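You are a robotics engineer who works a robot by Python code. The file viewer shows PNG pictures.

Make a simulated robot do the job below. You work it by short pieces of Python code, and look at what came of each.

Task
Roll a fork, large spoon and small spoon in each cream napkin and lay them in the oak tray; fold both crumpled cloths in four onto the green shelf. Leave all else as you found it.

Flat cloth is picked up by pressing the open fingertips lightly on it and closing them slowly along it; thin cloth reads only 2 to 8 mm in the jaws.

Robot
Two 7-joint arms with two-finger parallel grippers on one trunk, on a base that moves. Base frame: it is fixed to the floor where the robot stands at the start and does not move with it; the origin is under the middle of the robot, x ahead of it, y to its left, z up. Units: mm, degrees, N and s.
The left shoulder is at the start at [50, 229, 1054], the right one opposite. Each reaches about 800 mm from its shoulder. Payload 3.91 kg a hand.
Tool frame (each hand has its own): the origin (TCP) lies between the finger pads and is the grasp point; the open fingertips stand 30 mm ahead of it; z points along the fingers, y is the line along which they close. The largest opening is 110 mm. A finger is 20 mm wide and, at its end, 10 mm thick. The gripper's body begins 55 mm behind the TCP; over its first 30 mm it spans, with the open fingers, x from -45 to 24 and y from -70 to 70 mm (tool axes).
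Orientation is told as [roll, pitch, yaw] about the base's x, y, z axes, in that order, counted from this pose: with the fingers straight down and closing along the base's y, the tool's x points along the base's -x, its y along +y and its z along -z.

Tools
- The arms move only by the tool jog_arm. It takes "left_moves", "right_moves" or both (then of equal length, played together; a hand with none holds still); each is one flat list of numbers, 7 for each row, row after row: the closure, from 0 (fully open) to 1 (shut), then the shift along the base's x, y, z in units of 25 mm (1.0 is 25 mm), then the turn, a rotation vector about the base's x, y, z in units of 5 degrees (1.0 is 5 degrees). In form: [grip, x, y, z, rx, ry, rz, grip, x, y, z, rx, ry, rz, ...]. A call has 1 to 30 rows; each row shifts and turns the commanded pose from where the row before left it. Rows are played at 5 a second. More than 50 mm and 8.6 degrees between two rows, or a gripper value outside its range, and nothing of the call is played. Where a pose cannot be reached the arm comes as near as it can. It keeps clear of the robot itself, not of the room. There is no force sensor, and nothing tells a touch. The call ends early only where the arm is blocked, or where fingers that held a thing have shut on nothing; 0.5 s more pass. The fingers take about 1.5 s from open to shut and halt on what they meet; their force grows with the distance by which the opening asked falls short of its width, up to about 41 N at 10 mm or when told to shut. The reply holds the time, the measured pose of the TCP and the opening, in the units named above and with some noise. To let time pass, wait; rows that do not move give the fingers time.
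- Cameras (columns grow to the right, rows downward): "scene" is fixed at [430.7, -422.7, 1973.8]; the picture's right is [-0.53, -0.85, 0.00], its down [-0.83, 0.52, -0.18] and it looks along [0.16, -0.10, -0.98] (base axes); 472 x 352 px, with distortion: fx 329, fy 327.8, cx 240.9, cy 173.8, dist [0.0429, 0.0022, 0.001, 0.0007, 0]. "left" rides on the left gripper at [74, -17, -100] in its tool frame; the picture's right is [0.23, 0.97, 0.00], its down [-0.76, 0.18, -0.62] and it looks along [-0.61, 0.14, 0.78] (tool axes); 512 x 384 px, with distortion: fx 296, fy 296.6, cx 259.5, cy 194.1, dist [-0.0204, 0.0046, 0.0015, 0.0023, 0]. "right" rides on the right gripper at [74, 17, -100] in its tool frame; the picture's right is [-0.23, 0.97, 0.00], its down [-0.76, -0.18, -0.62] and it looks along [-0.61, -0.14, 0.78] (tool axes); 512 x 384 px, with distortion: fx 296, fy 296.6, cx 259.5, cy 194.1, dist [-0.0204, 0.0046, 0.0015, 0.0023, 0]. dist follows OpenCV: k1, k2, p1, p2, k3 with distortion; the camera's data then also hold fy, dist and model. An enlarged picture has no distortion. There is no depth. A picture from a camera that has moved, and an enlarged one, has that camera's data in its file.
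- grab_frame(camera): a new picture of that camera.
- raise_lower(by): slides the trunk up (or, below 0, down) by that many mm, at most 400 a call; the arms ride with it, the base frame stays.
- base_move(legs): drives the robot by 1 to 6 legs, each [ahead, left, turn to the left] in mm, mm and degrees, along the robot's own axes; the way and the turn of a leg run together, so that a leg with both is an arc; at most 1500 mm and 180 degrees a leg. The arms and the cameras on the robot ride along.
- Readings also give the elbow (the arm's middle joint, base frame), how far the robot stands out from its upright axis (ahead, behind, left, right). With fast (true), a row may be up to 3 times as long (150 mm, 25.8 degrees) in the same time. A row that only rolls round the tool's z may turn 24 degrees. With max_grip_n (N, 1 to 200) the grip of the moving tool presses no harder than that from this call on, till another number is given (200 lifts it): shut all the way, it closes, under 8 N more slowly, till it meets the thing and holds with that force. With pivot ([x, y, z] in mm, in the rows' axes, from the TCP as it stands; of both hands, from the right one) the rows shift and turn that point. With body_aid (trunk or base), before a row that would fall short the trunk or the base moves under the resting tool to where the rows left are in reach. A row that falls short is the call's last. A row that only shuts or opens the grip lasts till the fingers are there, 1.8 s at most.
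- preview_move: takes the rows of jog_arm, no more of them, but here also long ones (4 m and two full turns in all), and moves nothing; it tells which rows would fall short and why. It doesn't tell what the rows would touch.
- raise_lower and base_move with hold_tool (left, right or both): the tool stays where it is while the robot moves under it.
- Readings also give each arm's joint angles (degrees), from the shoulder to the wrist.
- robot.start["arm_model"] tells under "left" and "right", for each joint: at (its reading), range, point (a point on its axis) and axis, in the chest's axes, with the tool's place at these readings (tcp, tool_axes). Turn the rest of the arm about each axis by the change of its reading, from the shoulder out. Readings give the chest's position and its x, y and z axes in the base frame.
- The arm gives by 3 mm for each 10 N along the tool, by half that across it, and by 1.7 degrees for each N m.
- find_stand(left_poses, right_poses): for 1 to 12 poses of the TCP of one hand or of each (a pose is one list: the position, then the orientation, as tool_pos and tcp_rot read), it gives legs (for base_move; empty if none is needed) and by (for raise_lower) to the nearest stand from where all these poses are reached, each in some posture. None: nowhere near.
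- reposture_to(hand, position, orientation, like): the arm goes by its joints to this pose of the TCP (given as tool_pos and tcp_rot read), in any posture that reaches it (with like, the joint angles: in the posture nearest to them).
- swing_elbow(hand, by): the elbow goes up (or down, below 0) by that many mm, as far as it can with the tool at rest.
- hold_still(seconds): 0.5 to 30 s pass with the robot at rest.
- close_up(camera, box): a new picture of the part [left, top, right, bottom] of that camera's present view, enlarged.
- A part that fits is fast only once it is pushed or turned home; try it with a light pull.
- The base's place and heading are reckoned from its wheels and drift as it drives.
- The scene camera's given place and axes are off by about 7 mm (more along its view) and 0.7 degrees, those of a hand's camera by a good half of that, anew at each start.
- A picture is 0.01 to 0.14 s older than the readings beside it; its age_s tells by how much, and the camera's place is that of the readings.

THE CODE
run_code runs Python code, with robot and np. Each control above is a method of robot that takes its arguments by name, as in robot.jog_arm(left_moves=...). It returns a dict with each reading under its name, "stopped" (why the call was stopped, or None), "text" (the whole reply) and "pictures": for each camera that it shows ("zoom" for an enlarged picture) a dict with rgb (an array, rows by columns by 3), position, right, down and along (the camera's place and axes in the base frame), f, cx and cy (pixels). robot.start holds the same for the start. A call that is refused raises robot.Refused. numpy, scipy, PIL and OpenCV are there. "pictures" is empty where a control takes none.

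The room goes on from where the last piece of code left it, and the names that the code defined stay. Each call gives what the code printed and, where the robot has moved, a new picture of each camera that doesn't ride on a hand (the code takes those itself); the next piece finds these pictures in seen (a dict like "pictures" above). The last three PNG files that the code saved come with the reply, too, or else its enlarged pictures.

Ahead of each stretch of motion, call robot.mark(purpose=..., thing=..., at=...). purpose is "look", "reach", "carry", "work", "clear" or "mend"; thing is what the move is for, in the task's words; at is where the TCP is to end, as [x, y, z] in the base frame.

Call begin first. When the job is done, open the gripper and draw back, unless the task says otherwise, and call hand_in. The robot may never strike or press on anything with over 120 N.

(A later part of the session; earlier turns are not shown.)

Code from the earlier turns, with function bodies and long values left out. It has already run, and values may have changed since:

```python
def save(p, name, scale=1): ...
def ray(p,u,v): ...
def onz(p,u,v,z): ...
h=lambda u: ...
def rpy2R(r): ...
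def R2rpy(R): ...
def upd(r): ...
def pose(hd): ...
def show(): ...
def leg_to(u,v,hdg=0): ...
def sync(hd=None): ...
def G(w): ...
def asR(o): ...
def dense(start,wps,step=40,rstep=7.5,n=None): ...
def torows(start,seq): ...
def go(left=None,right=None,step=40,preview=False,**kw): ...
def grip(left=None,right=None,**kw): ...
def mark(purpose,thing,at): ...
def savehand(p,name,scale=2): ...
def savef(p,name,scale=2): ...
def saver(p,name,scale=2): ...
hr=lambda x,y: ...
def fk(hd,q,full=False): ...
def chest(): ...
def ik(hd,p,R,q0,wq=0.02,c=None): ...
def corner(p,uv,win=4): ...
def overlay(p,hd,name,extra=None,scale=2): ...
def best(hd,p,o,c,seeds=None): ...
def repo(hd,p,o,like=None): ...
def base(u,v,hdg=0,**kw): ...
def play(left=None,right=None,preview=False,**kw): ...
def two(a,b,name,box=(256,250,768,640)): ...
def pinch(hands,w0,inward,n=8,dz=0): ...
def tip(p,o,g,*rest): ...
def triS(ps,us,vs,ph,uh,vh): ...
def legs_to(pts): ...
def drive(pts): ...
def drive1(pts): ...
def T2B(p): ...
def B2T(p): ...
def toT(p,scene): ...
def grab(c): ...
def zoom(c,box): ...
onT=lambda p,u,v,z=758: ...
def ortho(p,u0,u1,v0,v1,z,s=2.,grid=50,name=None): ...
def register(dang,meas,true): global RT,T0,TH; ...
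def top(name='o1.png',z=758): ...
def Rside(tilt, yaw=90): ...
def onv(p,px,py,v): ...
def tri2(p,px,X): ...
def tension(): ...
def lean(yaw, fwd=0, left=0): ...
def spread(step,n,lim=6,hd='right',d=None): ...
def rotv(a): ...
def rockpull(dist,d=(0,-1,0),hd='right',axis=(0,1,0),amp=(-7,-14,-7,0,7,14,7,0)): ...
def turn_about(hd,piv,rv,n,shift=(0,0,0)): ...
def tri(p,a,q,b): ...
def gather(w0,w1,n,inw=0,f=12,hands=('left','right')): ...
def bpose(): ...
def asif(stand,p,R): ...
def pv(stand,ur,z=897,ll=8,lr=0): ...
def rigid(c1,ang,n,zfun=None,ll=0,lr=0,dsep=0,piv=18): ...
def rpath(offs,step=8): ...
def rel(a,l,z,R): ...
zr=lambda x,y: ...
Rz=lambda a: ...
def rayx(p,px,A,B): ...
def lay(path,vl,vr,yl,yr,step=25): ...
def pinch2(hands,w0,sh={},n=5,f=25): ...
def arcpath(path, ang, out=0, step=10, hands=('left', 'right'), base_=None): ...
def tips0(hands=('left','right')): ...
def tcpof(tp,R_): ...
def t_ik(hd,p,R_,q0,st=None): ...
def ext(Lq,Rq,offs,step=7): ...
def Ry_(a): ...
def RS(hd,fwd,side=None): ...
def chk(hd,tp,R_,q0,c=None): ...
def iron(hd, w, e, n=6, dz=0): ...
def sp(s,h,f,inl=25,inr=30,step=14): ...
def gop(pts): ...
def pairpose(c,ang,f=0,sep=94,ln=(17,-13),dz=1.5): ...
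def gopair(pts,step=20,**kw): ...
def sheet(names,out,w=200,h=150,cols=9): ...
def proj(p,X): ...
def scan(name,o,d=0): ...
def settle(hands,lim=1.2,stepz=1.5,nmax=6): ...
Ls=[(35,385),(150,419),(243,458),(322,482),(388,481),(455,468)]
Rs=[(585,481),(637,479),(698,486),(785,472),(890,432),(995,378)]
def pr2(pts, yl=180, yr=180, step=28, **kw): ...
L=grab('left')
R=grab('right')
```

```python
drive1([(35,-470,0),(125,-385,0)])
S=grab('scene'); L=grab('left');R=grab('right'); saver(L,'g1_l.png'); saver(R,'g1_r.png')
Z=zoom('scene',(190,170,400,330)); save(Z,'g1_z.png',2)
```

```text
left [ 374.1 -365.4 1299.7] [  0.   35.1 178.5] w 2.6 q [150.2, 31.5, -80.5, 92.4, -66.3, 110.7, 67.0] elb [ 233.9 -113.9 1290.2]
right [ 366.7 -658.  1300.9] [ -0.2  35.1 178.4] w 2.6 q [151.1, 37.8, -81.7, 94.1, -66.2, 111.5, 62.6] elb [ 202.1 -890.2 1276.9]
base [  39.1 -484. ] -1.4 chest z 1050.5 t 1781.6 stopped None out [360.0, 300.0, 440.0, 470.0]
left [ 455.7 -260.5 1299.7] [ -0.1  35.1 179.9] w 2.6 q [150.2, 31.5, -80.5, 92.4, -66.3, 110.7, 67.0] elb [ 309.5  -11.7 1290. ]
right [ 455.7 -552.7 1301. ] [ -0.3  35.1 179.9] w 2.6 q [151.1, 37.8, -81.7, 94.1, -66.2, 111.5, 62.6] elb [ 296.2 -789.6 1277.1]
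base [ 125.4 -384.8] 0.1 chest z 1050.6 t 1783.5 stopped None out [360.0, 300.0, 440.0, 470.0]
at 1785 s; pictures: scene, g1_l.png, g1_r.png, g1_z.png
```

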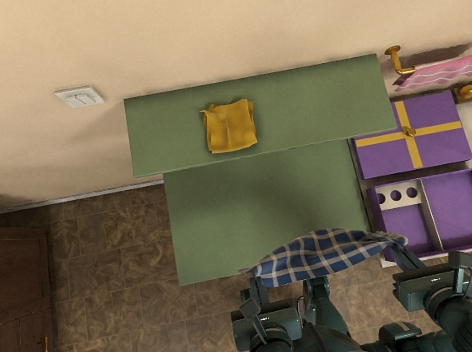

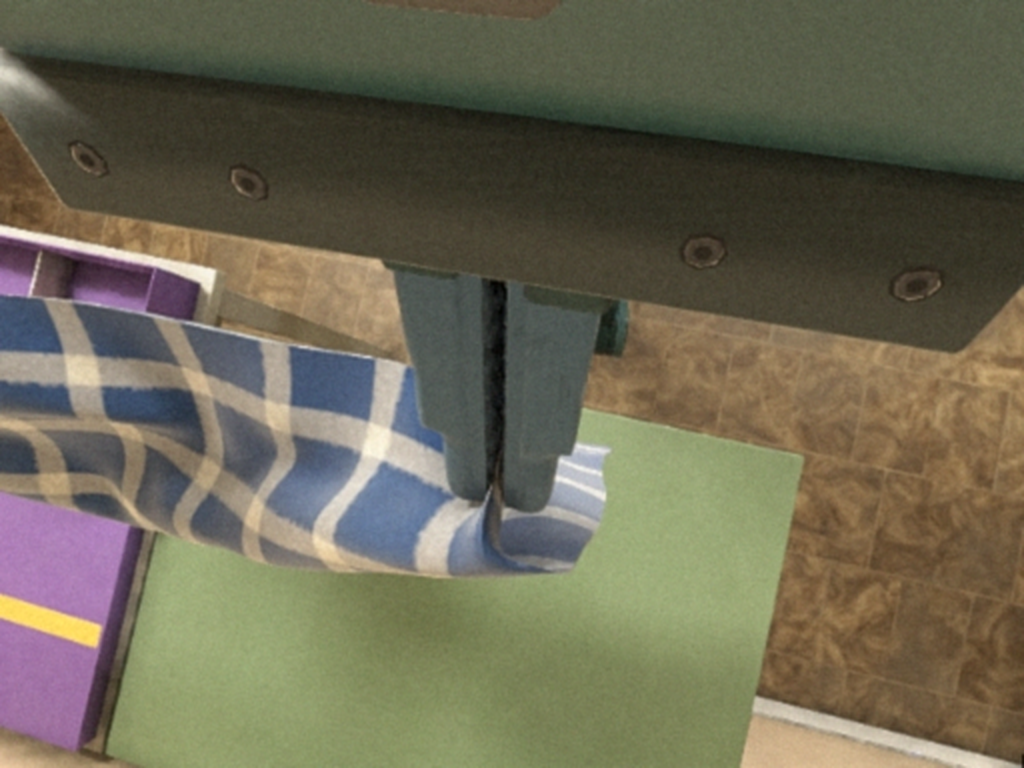

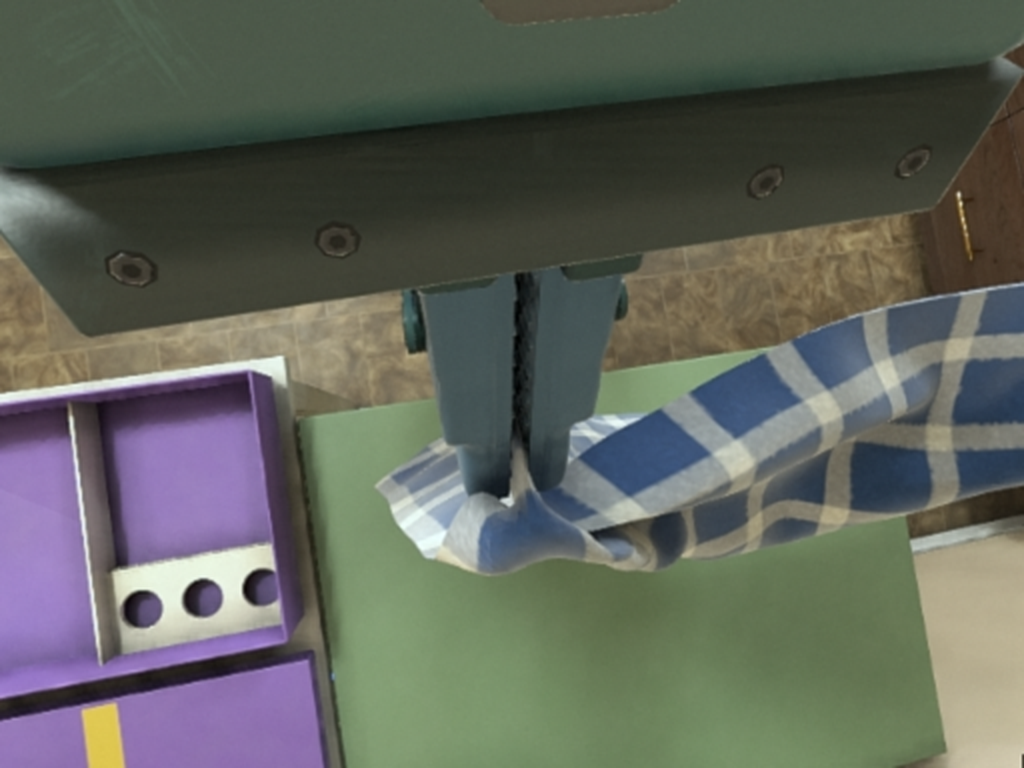

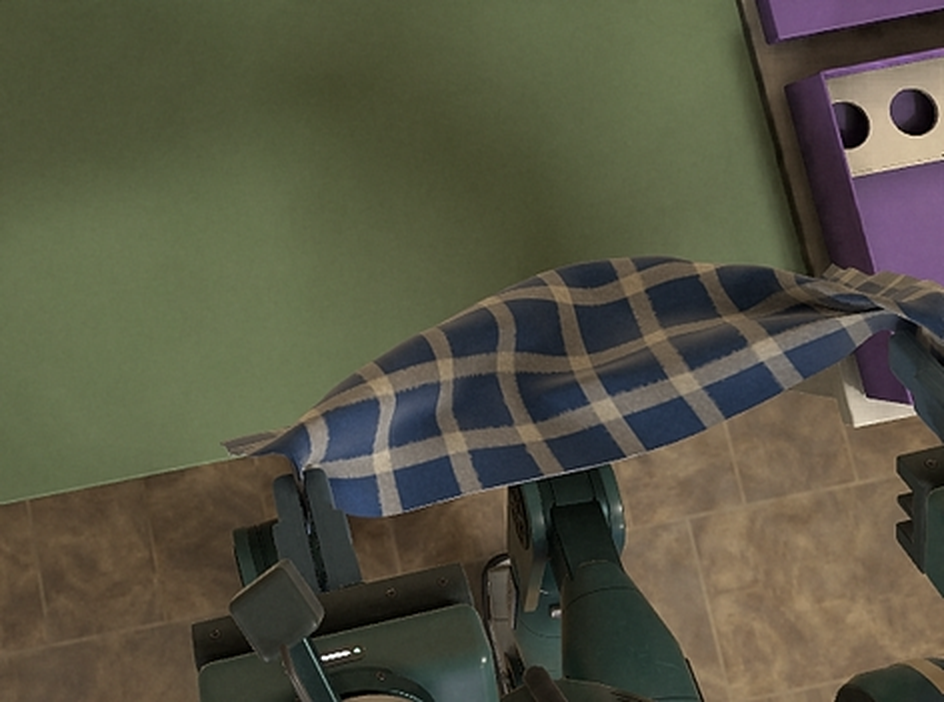

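```python
print('L FL',onT(L,*hr(802,457),759),'L edge',onT(L,*hr(585,408),759),'L left edge',onT(L,*hr(745,760),759))
print('R FR',onT(R,*hr(298,419),759),'R edge',onT(R,*hr(765,349),759),'R BL',onT(R,*hr(945,752),759), 'R left edge',onT(R,*hr(908,520),759))
print('scene FL',onT(S,180,285,759),'FR',onT(S,376,249,759))
print('tipL scene',tri(Z,(305/2,472/2),L,hr(497,500)),'tipL',pose('left')[0]+30*pose('left')[1][:,2])
```

```text
L FL [453.5  -5.7 759. ] L edge [ 443.9 -240.7  759. ] L left edge [775.5 -11.  759. ]
R FR [ 429.8 -702.6  759. ] R edge [ 449.5 -148.8  759. ] R BL [979.1 -18.7 759. ] R left edge [692.8  -4.3 759. ]
scene FL [437.1   7.8 759. ] FR [ 428.  -698.7  759. ]
tipL scene (array([ 479., -253., 1304.]), np.float64(7.4)) tipL [ 473.  -260.5 1275.2]
at 1785 s; pictures: none, as the robot has not moved
```

```python
register(-1.75,(453,-6),(437,6)); show()
VC=-385
mark('work','spread the blue checked cloth flat on the green table',(700,VC,900))
pts=[(430,VC,1210,292,25),(405,VC,1120,293,12),(402,VC,1060,293,6),(440,VC,1035,293,5),(520,VC,1005,293,6),(610,VC,950,293,9),(690,VC,885,293,13)]
pr2(pts,preview=True)
```

```text
left [ 447.5 -248.3 1299.7] [  -0.1   35.1 -178.3] w 2.6 q [150.2, 31.5, -80.5, 92.4, -66.3, 110.7, 67.0] elb [ 293.7   -4.1 1290. ]
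right [ 456.4 -540.4 1301. ] [  -0.3   35.1 -178.4] w 2.6 q [151.1, 37.8, -81.7, 94.1, -66.2, 111.5, 62.6] elb [ 304.2 -782.  1277.1]
base [ 121.1 -382.6] 1.8 chest z 1050.6 t 1783.5 stopped None out [360.0, 300.0, 440.0, 470.0]
PREVIEW every row is in reach
at 1785 s; pictures: scene
```

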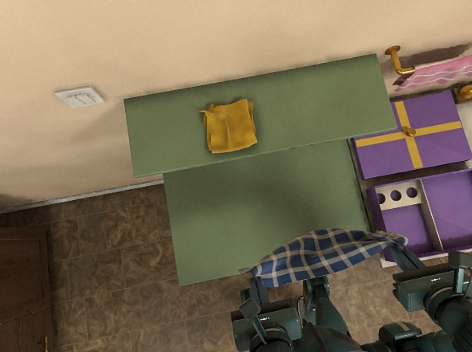

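```python
pr2(pts[:3],step=25)
S=grab('scene'); L=grab('left');R=grab('right'); saver(L,'g2_l.png'); saver(R,'g2_r.png')
Z=zoom('scene',(190,170,400,330)); save(Z,'g2_z.png',2); print(tension())
```

```text
NOTE ["left joints allow a turn about the tool's z of: [260.0, -110.0]", "right joints allow a turn about the tool's z of: [100.0, -260.0]"]
left at [ 398.7 -238.1 1089.2] [   0.2    5.7 -179.9] w 2.6 err [-0.2  0.4 -0.6] 0.4
right at [ 398.3 -531.  1091.7] [  0.    6.1 179.9] w 2.6 err [-0.6  0.5 -0.1] 0.1
0.03695919275244164
at 1790 s; pictures: scene, g2_l.png, g2_r.png, g2_z.png
```

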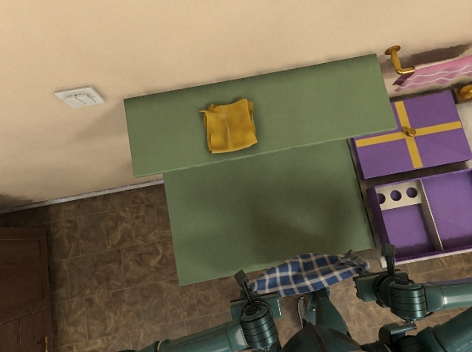

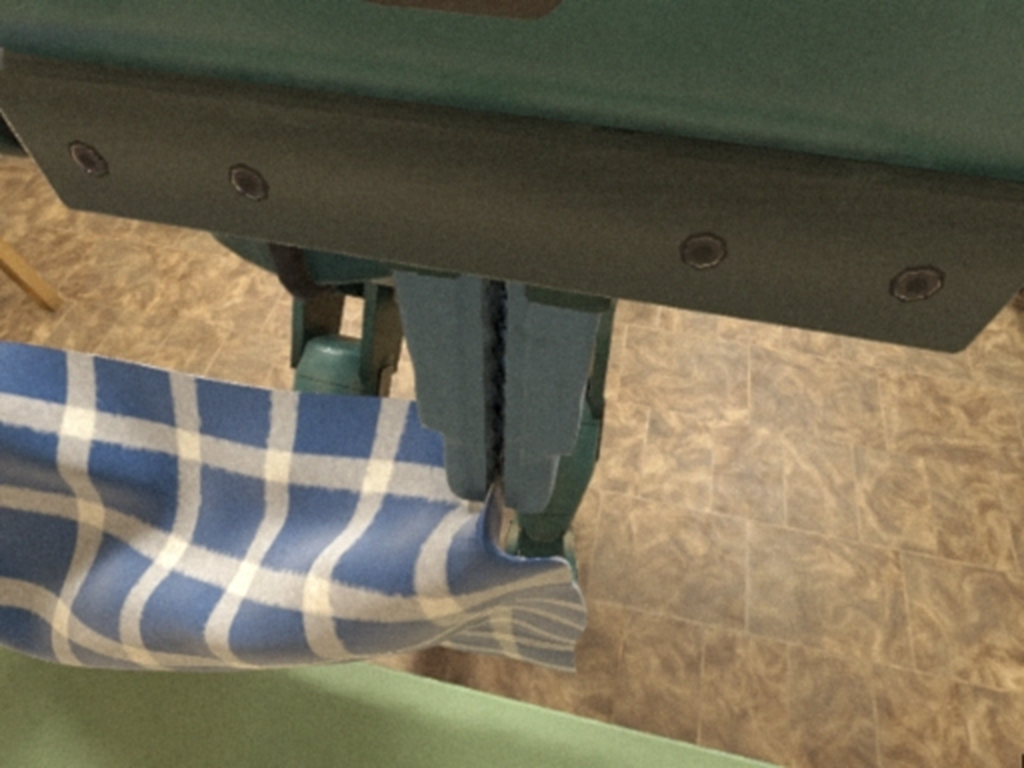

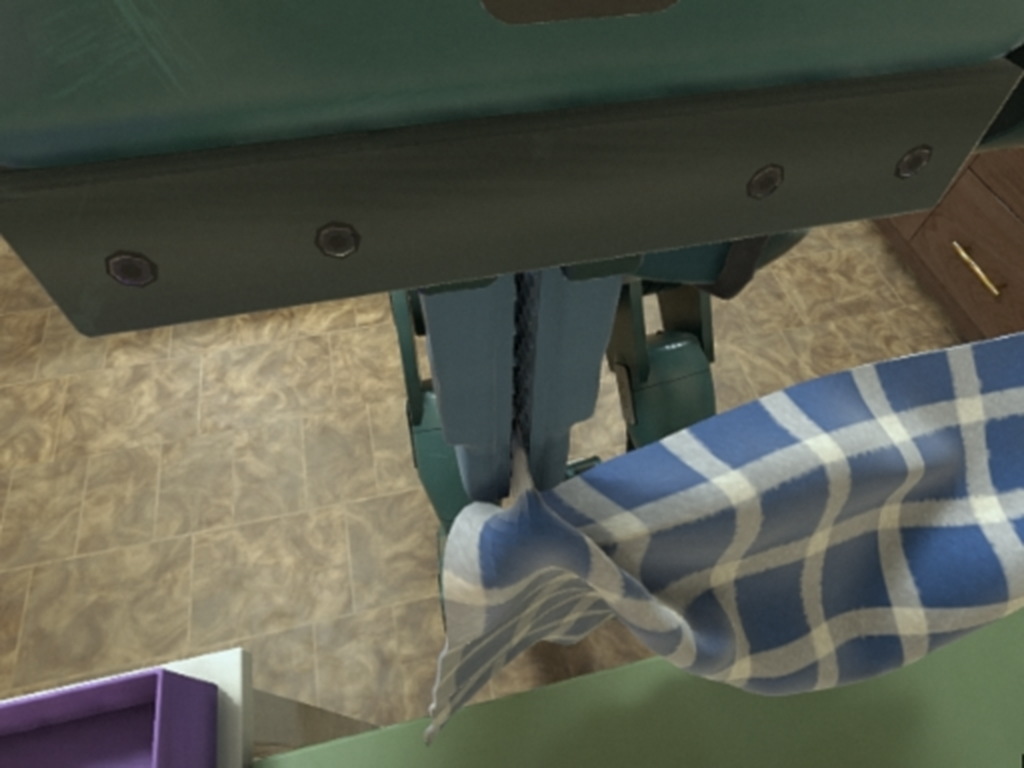

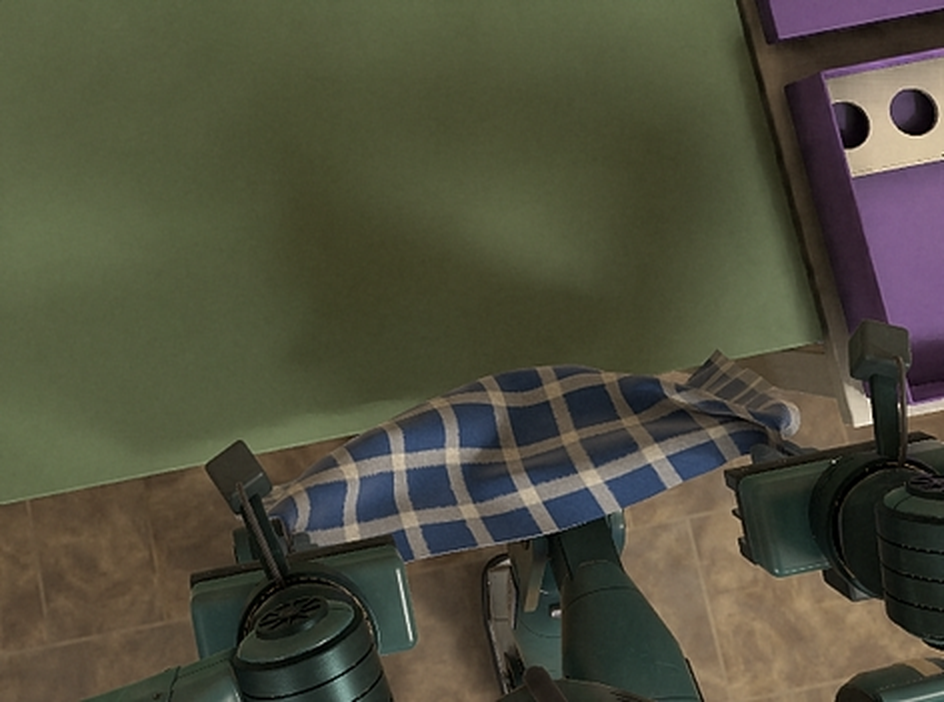

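```python
print(tri(R,hr(428,742),Z,(718/2,350/2)))
for z in (720,760,780,800): print(z,onT(R,*hr(428,742),z),onT(L,*hr(576,668),z),onT(Z,359,175,z))
ZR=zoom('right',(230,0,330,75)); saver(ZR,'g3_r.png',2)
```

```text
(array([ 452., -576.,  870.]), np.float64(3.3))
720 [ 445.2 -587.1  720. ] [ 398.3 -192.2  720. ] [ 438.2 -622.7  720. ]
760 [ 446.5 -584.   760. ] [ 403.7 -194.5  760. ] [ 442.2 -610.3  760. ]
780 [ 447.1 -582.4  780. ] [ 406.4 -195.6  780. ] [ 444.2 -604.1  780. ]
800 [ 447.8 -580.8  800. ] [ 409.1 -196.8  800. ] [ 446.2 -597.9  800. ]
at 1790 s; pictures: g3_r.png
```

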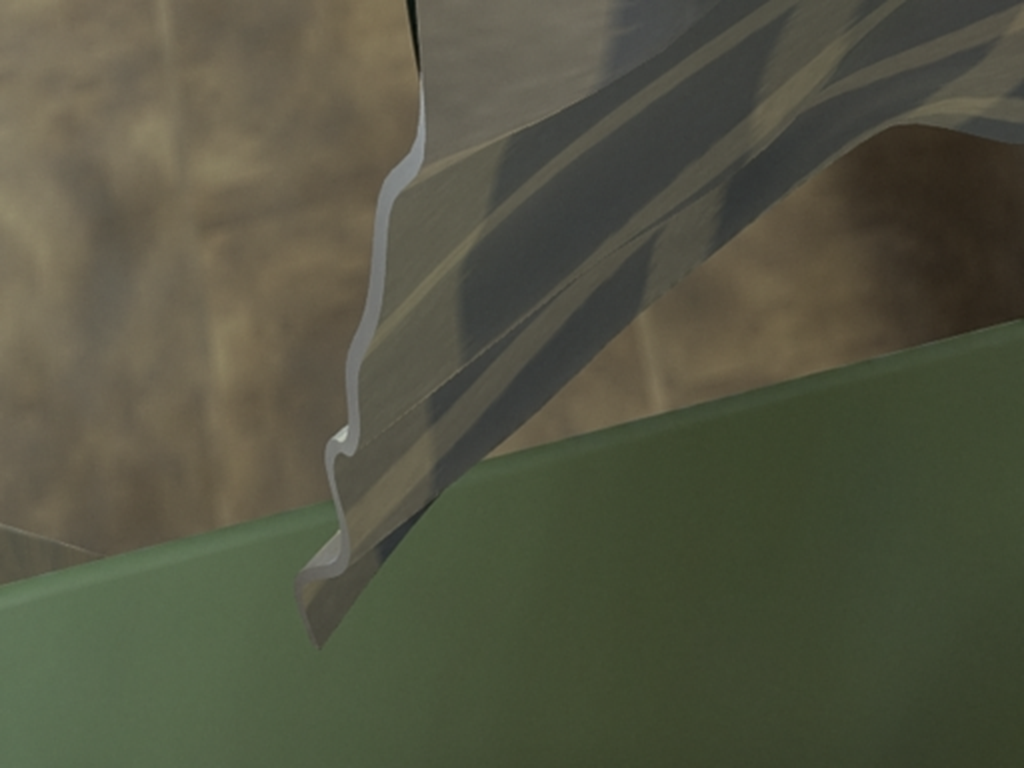

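```python
pts=[(380,VC,1010,293,2),(372,VC,960,293,0),(378,VC,925,294,0),(430,VC,910,294,0),(520,VC,885,294,3),(600,VC,848,294,8)]
pr2(pts,step=22)
S=grab('scene'); L=grab('left');R=grab('right'); saver(L,'g4_l.png'); saver(R,'g4_r.png')
Z=zoom('scene',(190,150,400,310)); ortho(Z,380,720,-620,-160,760,2,name='g4_o.png'); print(tension())
```

```text
NOTE ["left joints allow a turn about the tool's z of: [230.0, -110.0]", "right joints allow a turn about the tool's z of: [110.0, -230.0]"]
left at [ 595.7 -238.6  877.8] [ -0.2   7.8 179.8] w 2.6 err [-0.1 -0.6  0.1] 0.3
right at [ 595.4 -532.1  879.7] [   0.4    8.1 -179.8] w 2.6 err [-0.4 -0.1 -0. ] 0.4
0.506888379055192
at 1795 s; pictures: scene, g4_l.png, g4_r.png, g4_o.png
```

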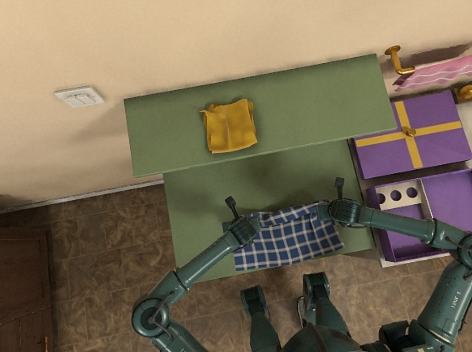

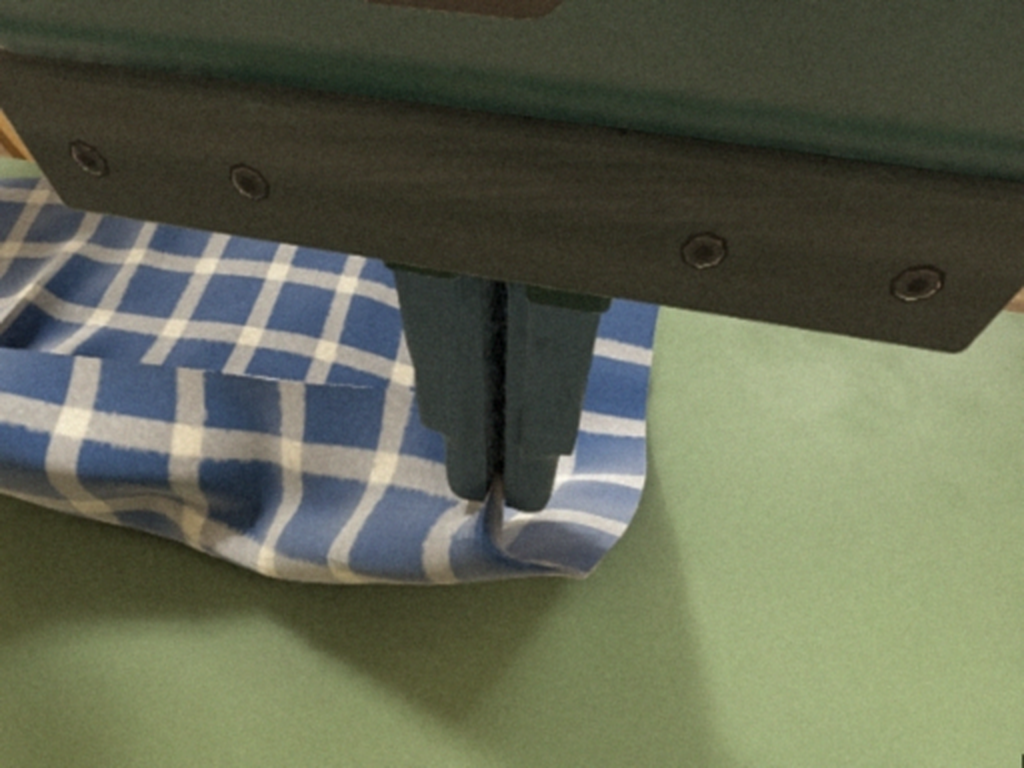

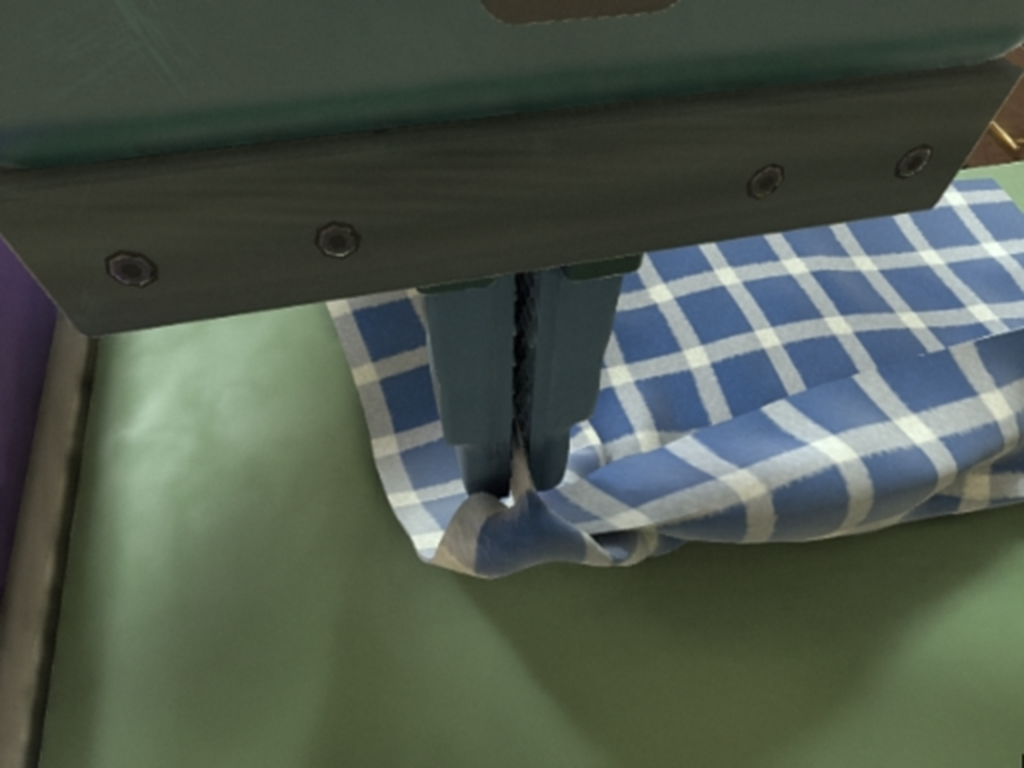

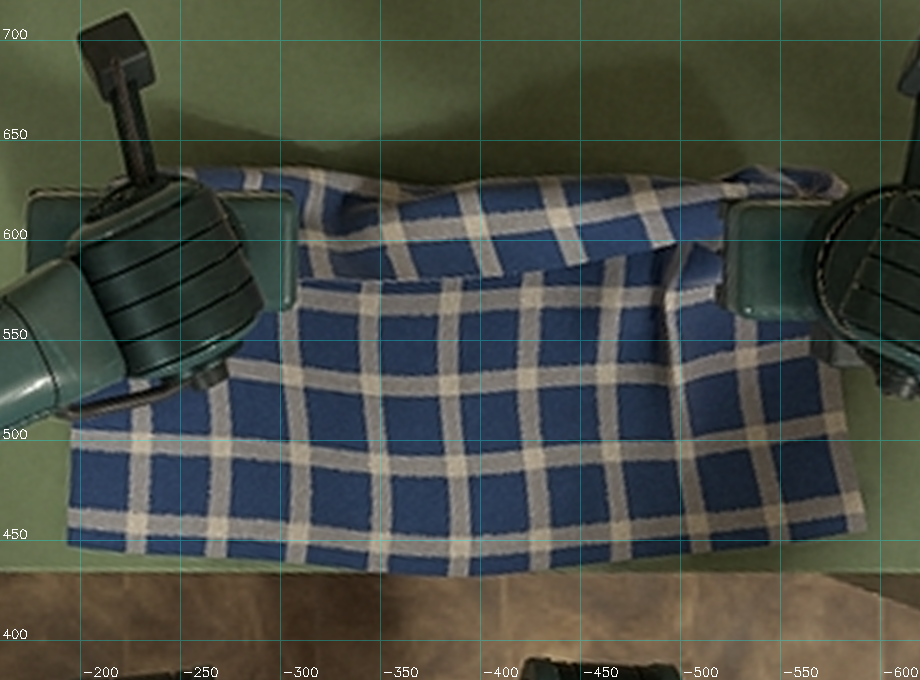

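```python
for q in [(650,352),(646,428),(645,482),(625,527)]: print(q,onT(L,*hr(*q),761))
for q in [(335,305),(355,378),(378,450),(392,500),(420,550)]: print(q,onT(R,*hr(*q),761))
ZL=zoom('left',(170,75,340,245)); saver(ZL,'g5_l.png',2)
ZR=zoom('right',(180,80,380,240)); saver(ZR,'g5_r.png',2)
```

```text
(650, 352) [ 498.  -194.9  761. ]
(646, 428) [ 536.6 -192.7  761. ]
(645, 482) [ 560.8 -190.6  761. ]
(625, 527) [ 580.7 -196.2  761. ]
(335, 305) [ 468.1 -583.1  761. ]
(355, 378) [ 510.6 -577.8  761. ]
(378, 450) [ 547.3 -572.   761. ]
(392, 500) [ 569.9 -569.1  761. ]
(420, 550) [ 591.9 -561.3  761. ]
at 1795 s; pictures: g5_l.png, g5_r.png
```

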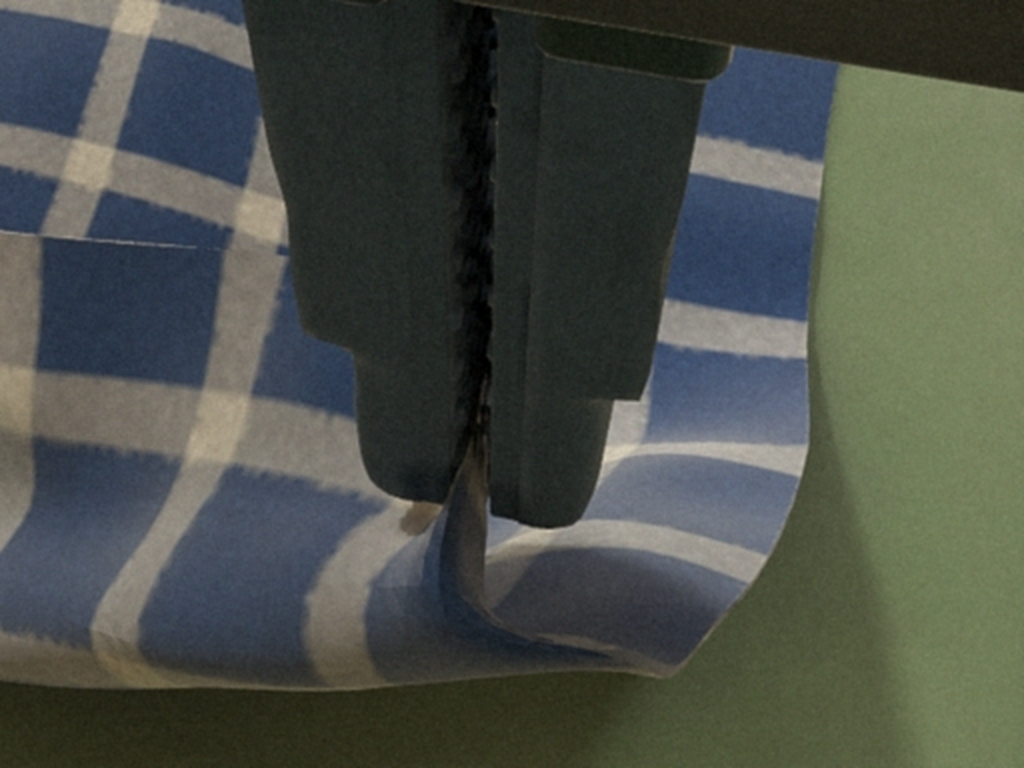

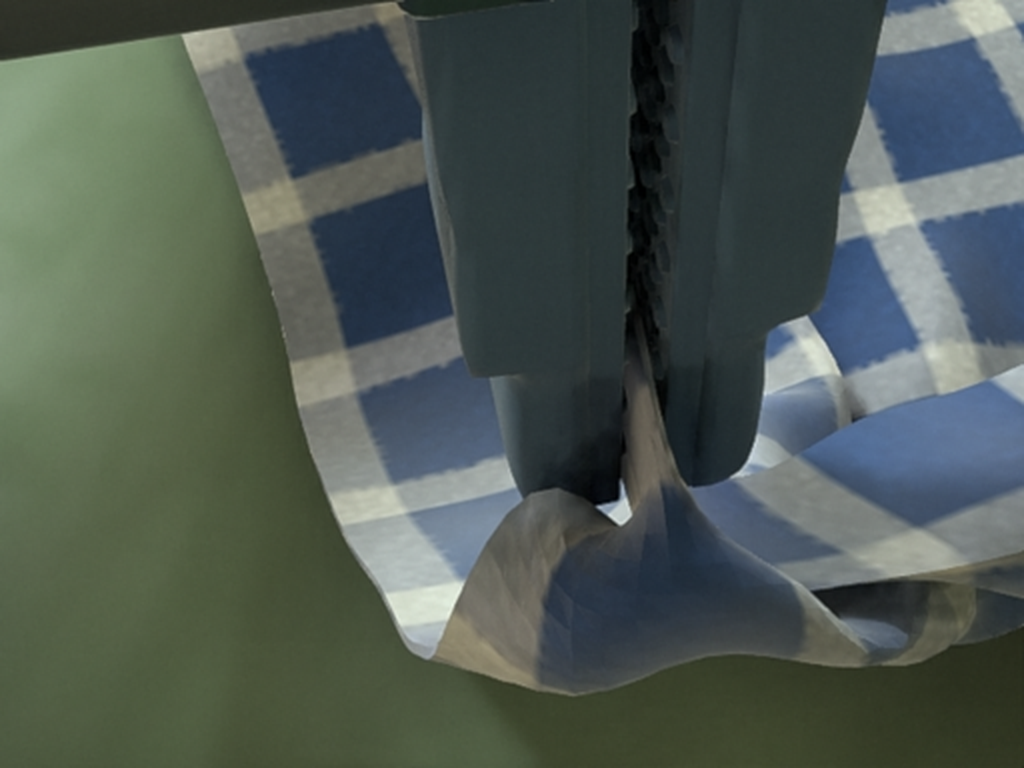

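```python
VC=-388
pr2([(635,VC,832,306,9),(672,VC,815,314,10)],step=12)
print(tension())
S=grab('scene'); L=grab('left');R=grab('right'); saver(L,'g6_l.png'); saver(R,'g6_r.png')
Z=zoom('scene',(190,150,400,310)); ortho(Z,400,740,-620,-160,760,2,grid=20,name='g6_o.png');
```

```text
NOTE ["left joints allow a turn about the tool's z of: [220.0, -120.0]", "right joints allow a turn about the tool's z of: [110.0, -220.0]"]
left at [ 665.9 -231.5  844.6] [  0.2  10.  179.9] w 2.6 err [-0.9 -0.5  0.1] 0.2
right at [ 666.5 -545.1  846.6] [   0.3    9.9 -179.8] w 2.6 err [-0.3 -0.1  0.1] 0.3
0.40129325693089496
at 1797 s; pictures: scene, g6_l.png, g6_r.png, g6_o.png
```

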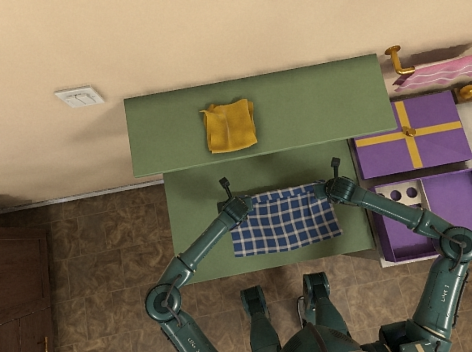

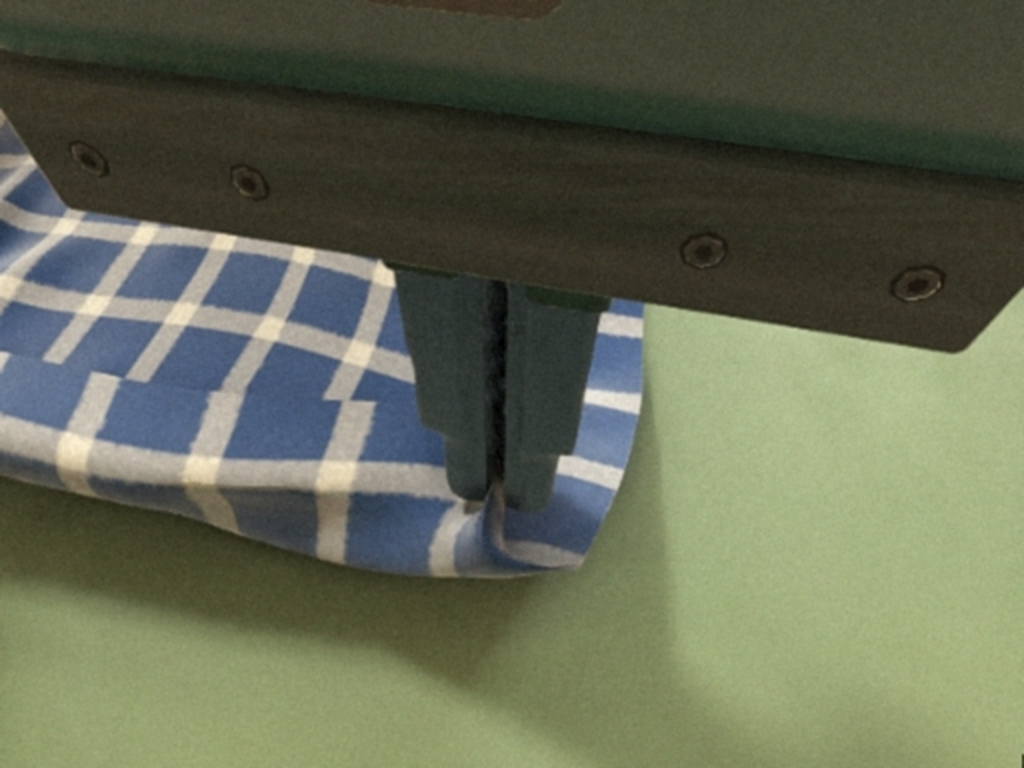

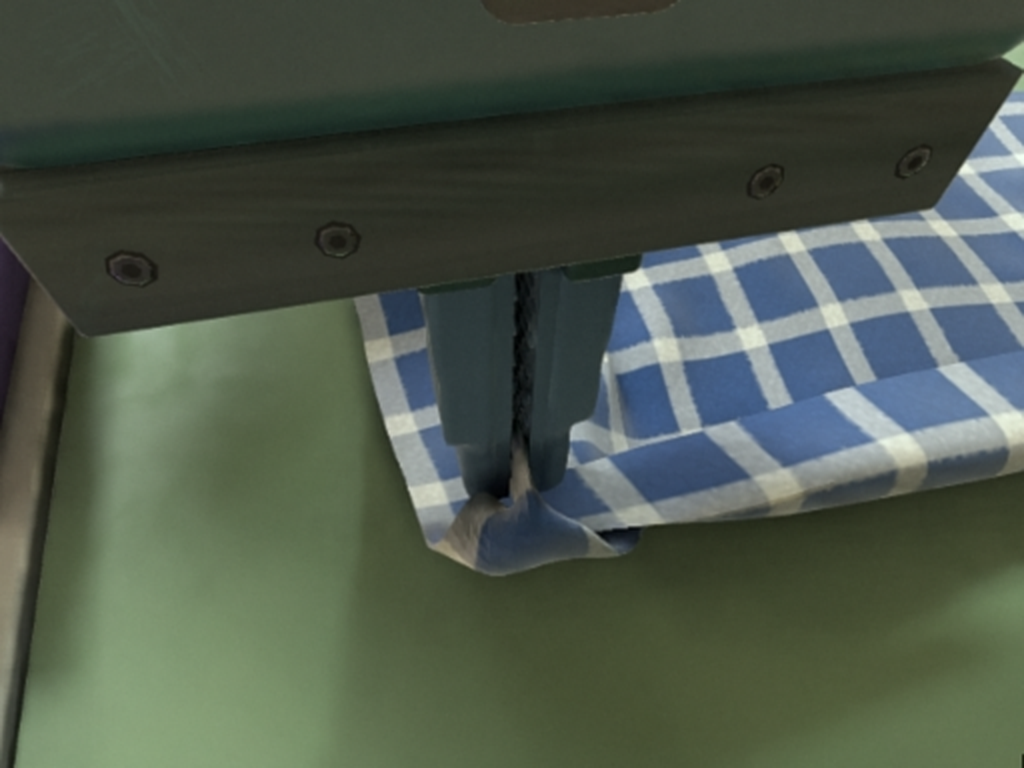

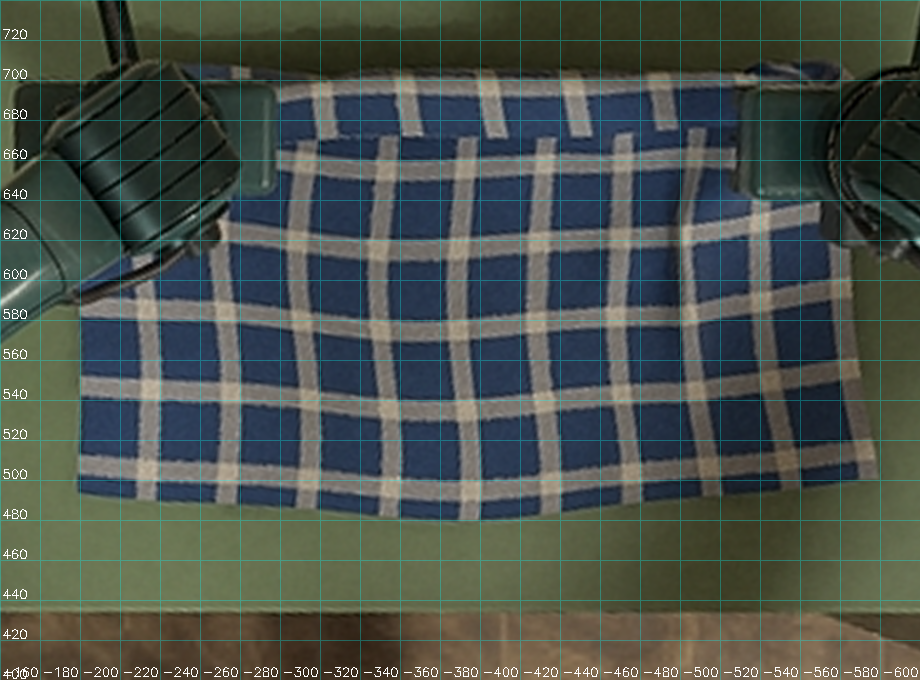

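```python
mark('work','first fold of the blue checked cloth',(506,-391,793))
def pl2(pts,step=14):
    # pts: (ul,vl,ur,vr,z,f)
    return go(left=[tip((a,b,z),lean(180,f,0),1.0,step) for a,b,c,d_,z,f in pts],right=[tip((c,d_,z+2),lean(180,f,0),1.0,step) for a,b,c,d_,z,f in pts])
pl2([(632,-230,635,-550,820,7),(580,-230,585,-552,812,4),(540,-230,546,-553,794,2),(515,-230,521,-553,777,0)])
print(tension())
S=grab('scene'); L=grab('left');R=grab('right'); saver(L,'g7_l.png'); saver(R,'g7_r.png')
Z=zoom('scene',(190,150,400,310)); ortho(Z,400,740,-620,-160,760,2,grid=20,name='g7_o.png');
```

```text
NOTE ["left joints allow a turn about the tool's z of: [240.0, -100.0]", "right joints allow a turn about the tool's z of: [100.0, -240.0]"]
left at [ 514.  -231.1  807. ] [  0.3   0.1 179.9] w 2.6 err [-1.  -1.1  0. ] 0.3
right at [ 521.1 -552.6  808.9] [  -0.2    0.  -179.9] w 2.6 err [ 0.1  0.4 -0.1] 0.2
1.5202785467643496
at 1800 s; pictures: scene, g7_l.png, g7_r.png, g7_o.png
```

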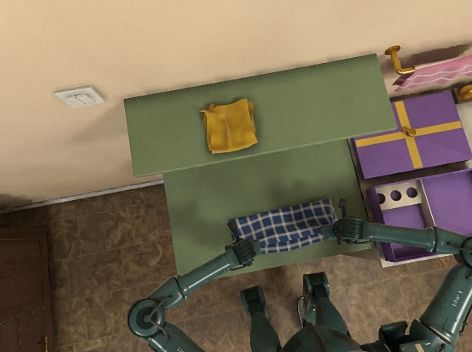

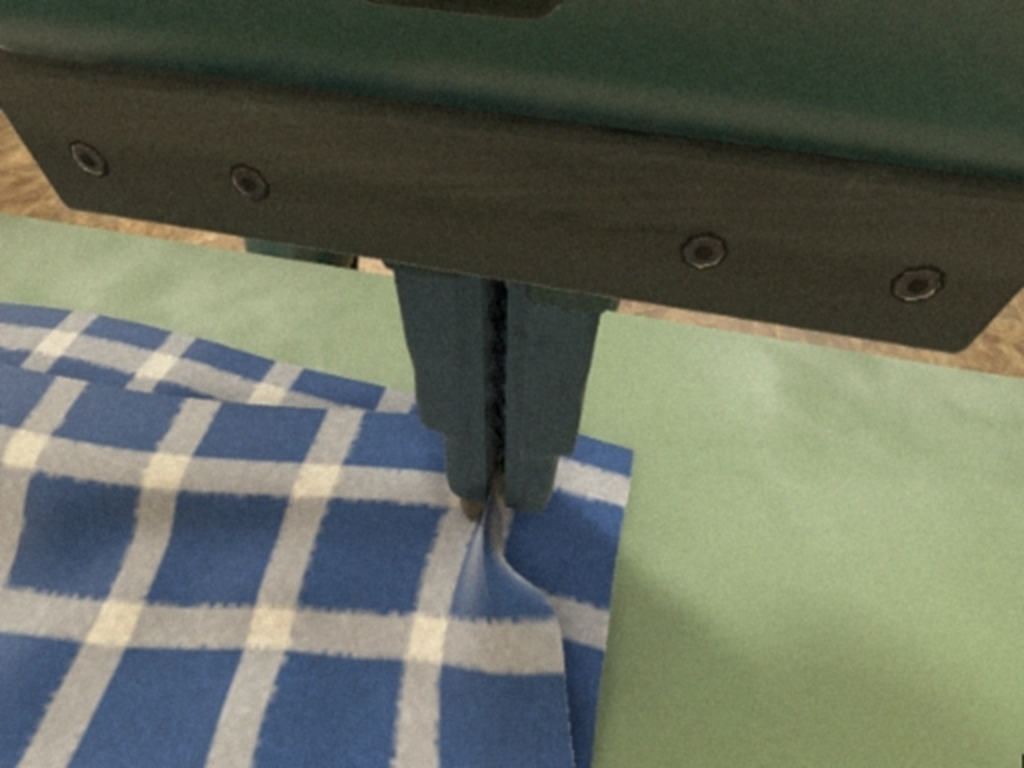

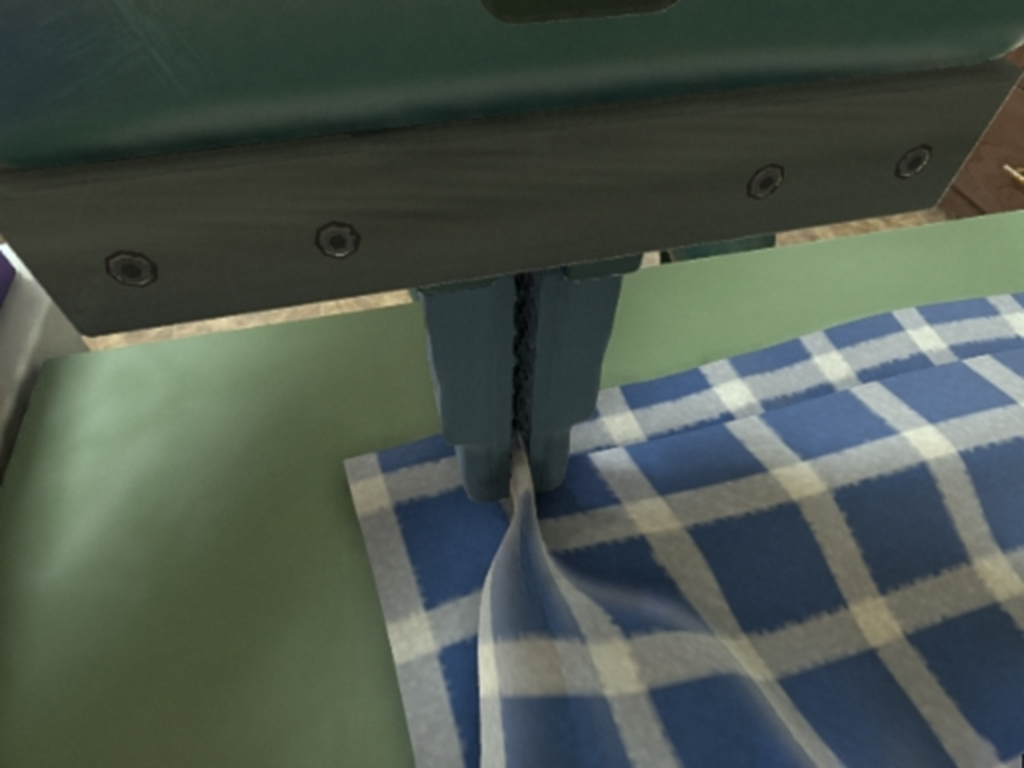

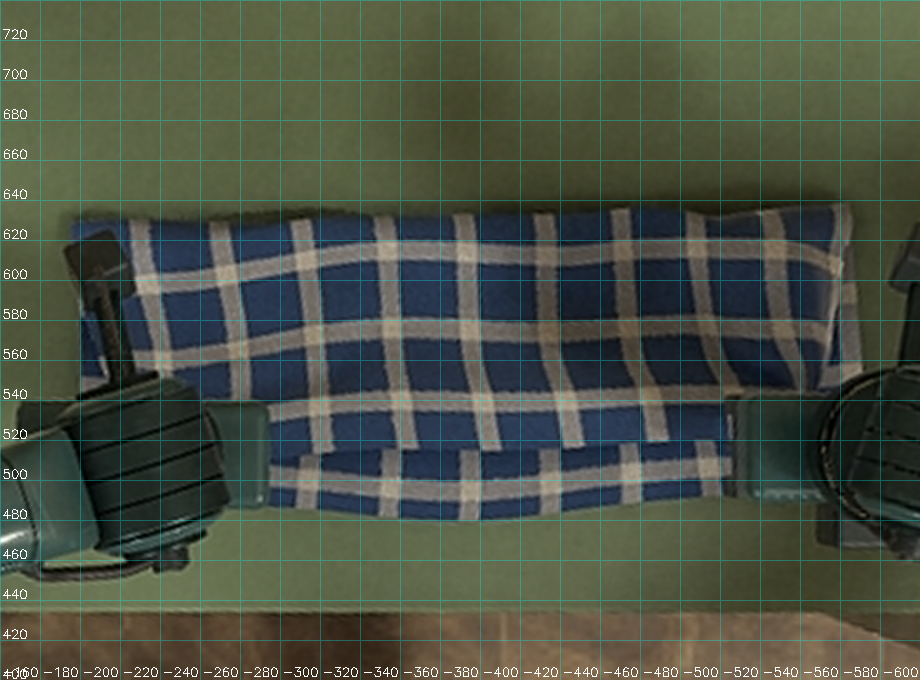

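```python
pl2([(500,-226,505,-542,769,0),(493,-226,498,-541,764,0)],step=7)
print(tension())
L=grab('left');R=grab('right'); saver(L,'g8_l.png'); saver(R,'g8_r.png')
Z=zoom('scene',(190,150,400,310)); ortho(Z,400,740,-620,-160,762,2,grid=20,name='g8_o.png');
```

```text
NOTE ["left joints allow a turn about the tool's z of: [240.0, -90.0]", "right joints allow a turn about the tool's z of: [90.0, -240.0]"]
left at [ 492.7 -226.4  794. ] [  0.1   0.  179.9] w 2.6 err [-0.3 -0.4  0. ] 0.1
right at [ 497.7 -541.5  795.2] [   0.    -0.1 -179.9] w 2.6 err [-0.3 -0.5 -0.8] 0.1
-0.14414992135920907
at 1801 s; pictures: scene, g8_l.png, g8_r.png, g8_o.png
```

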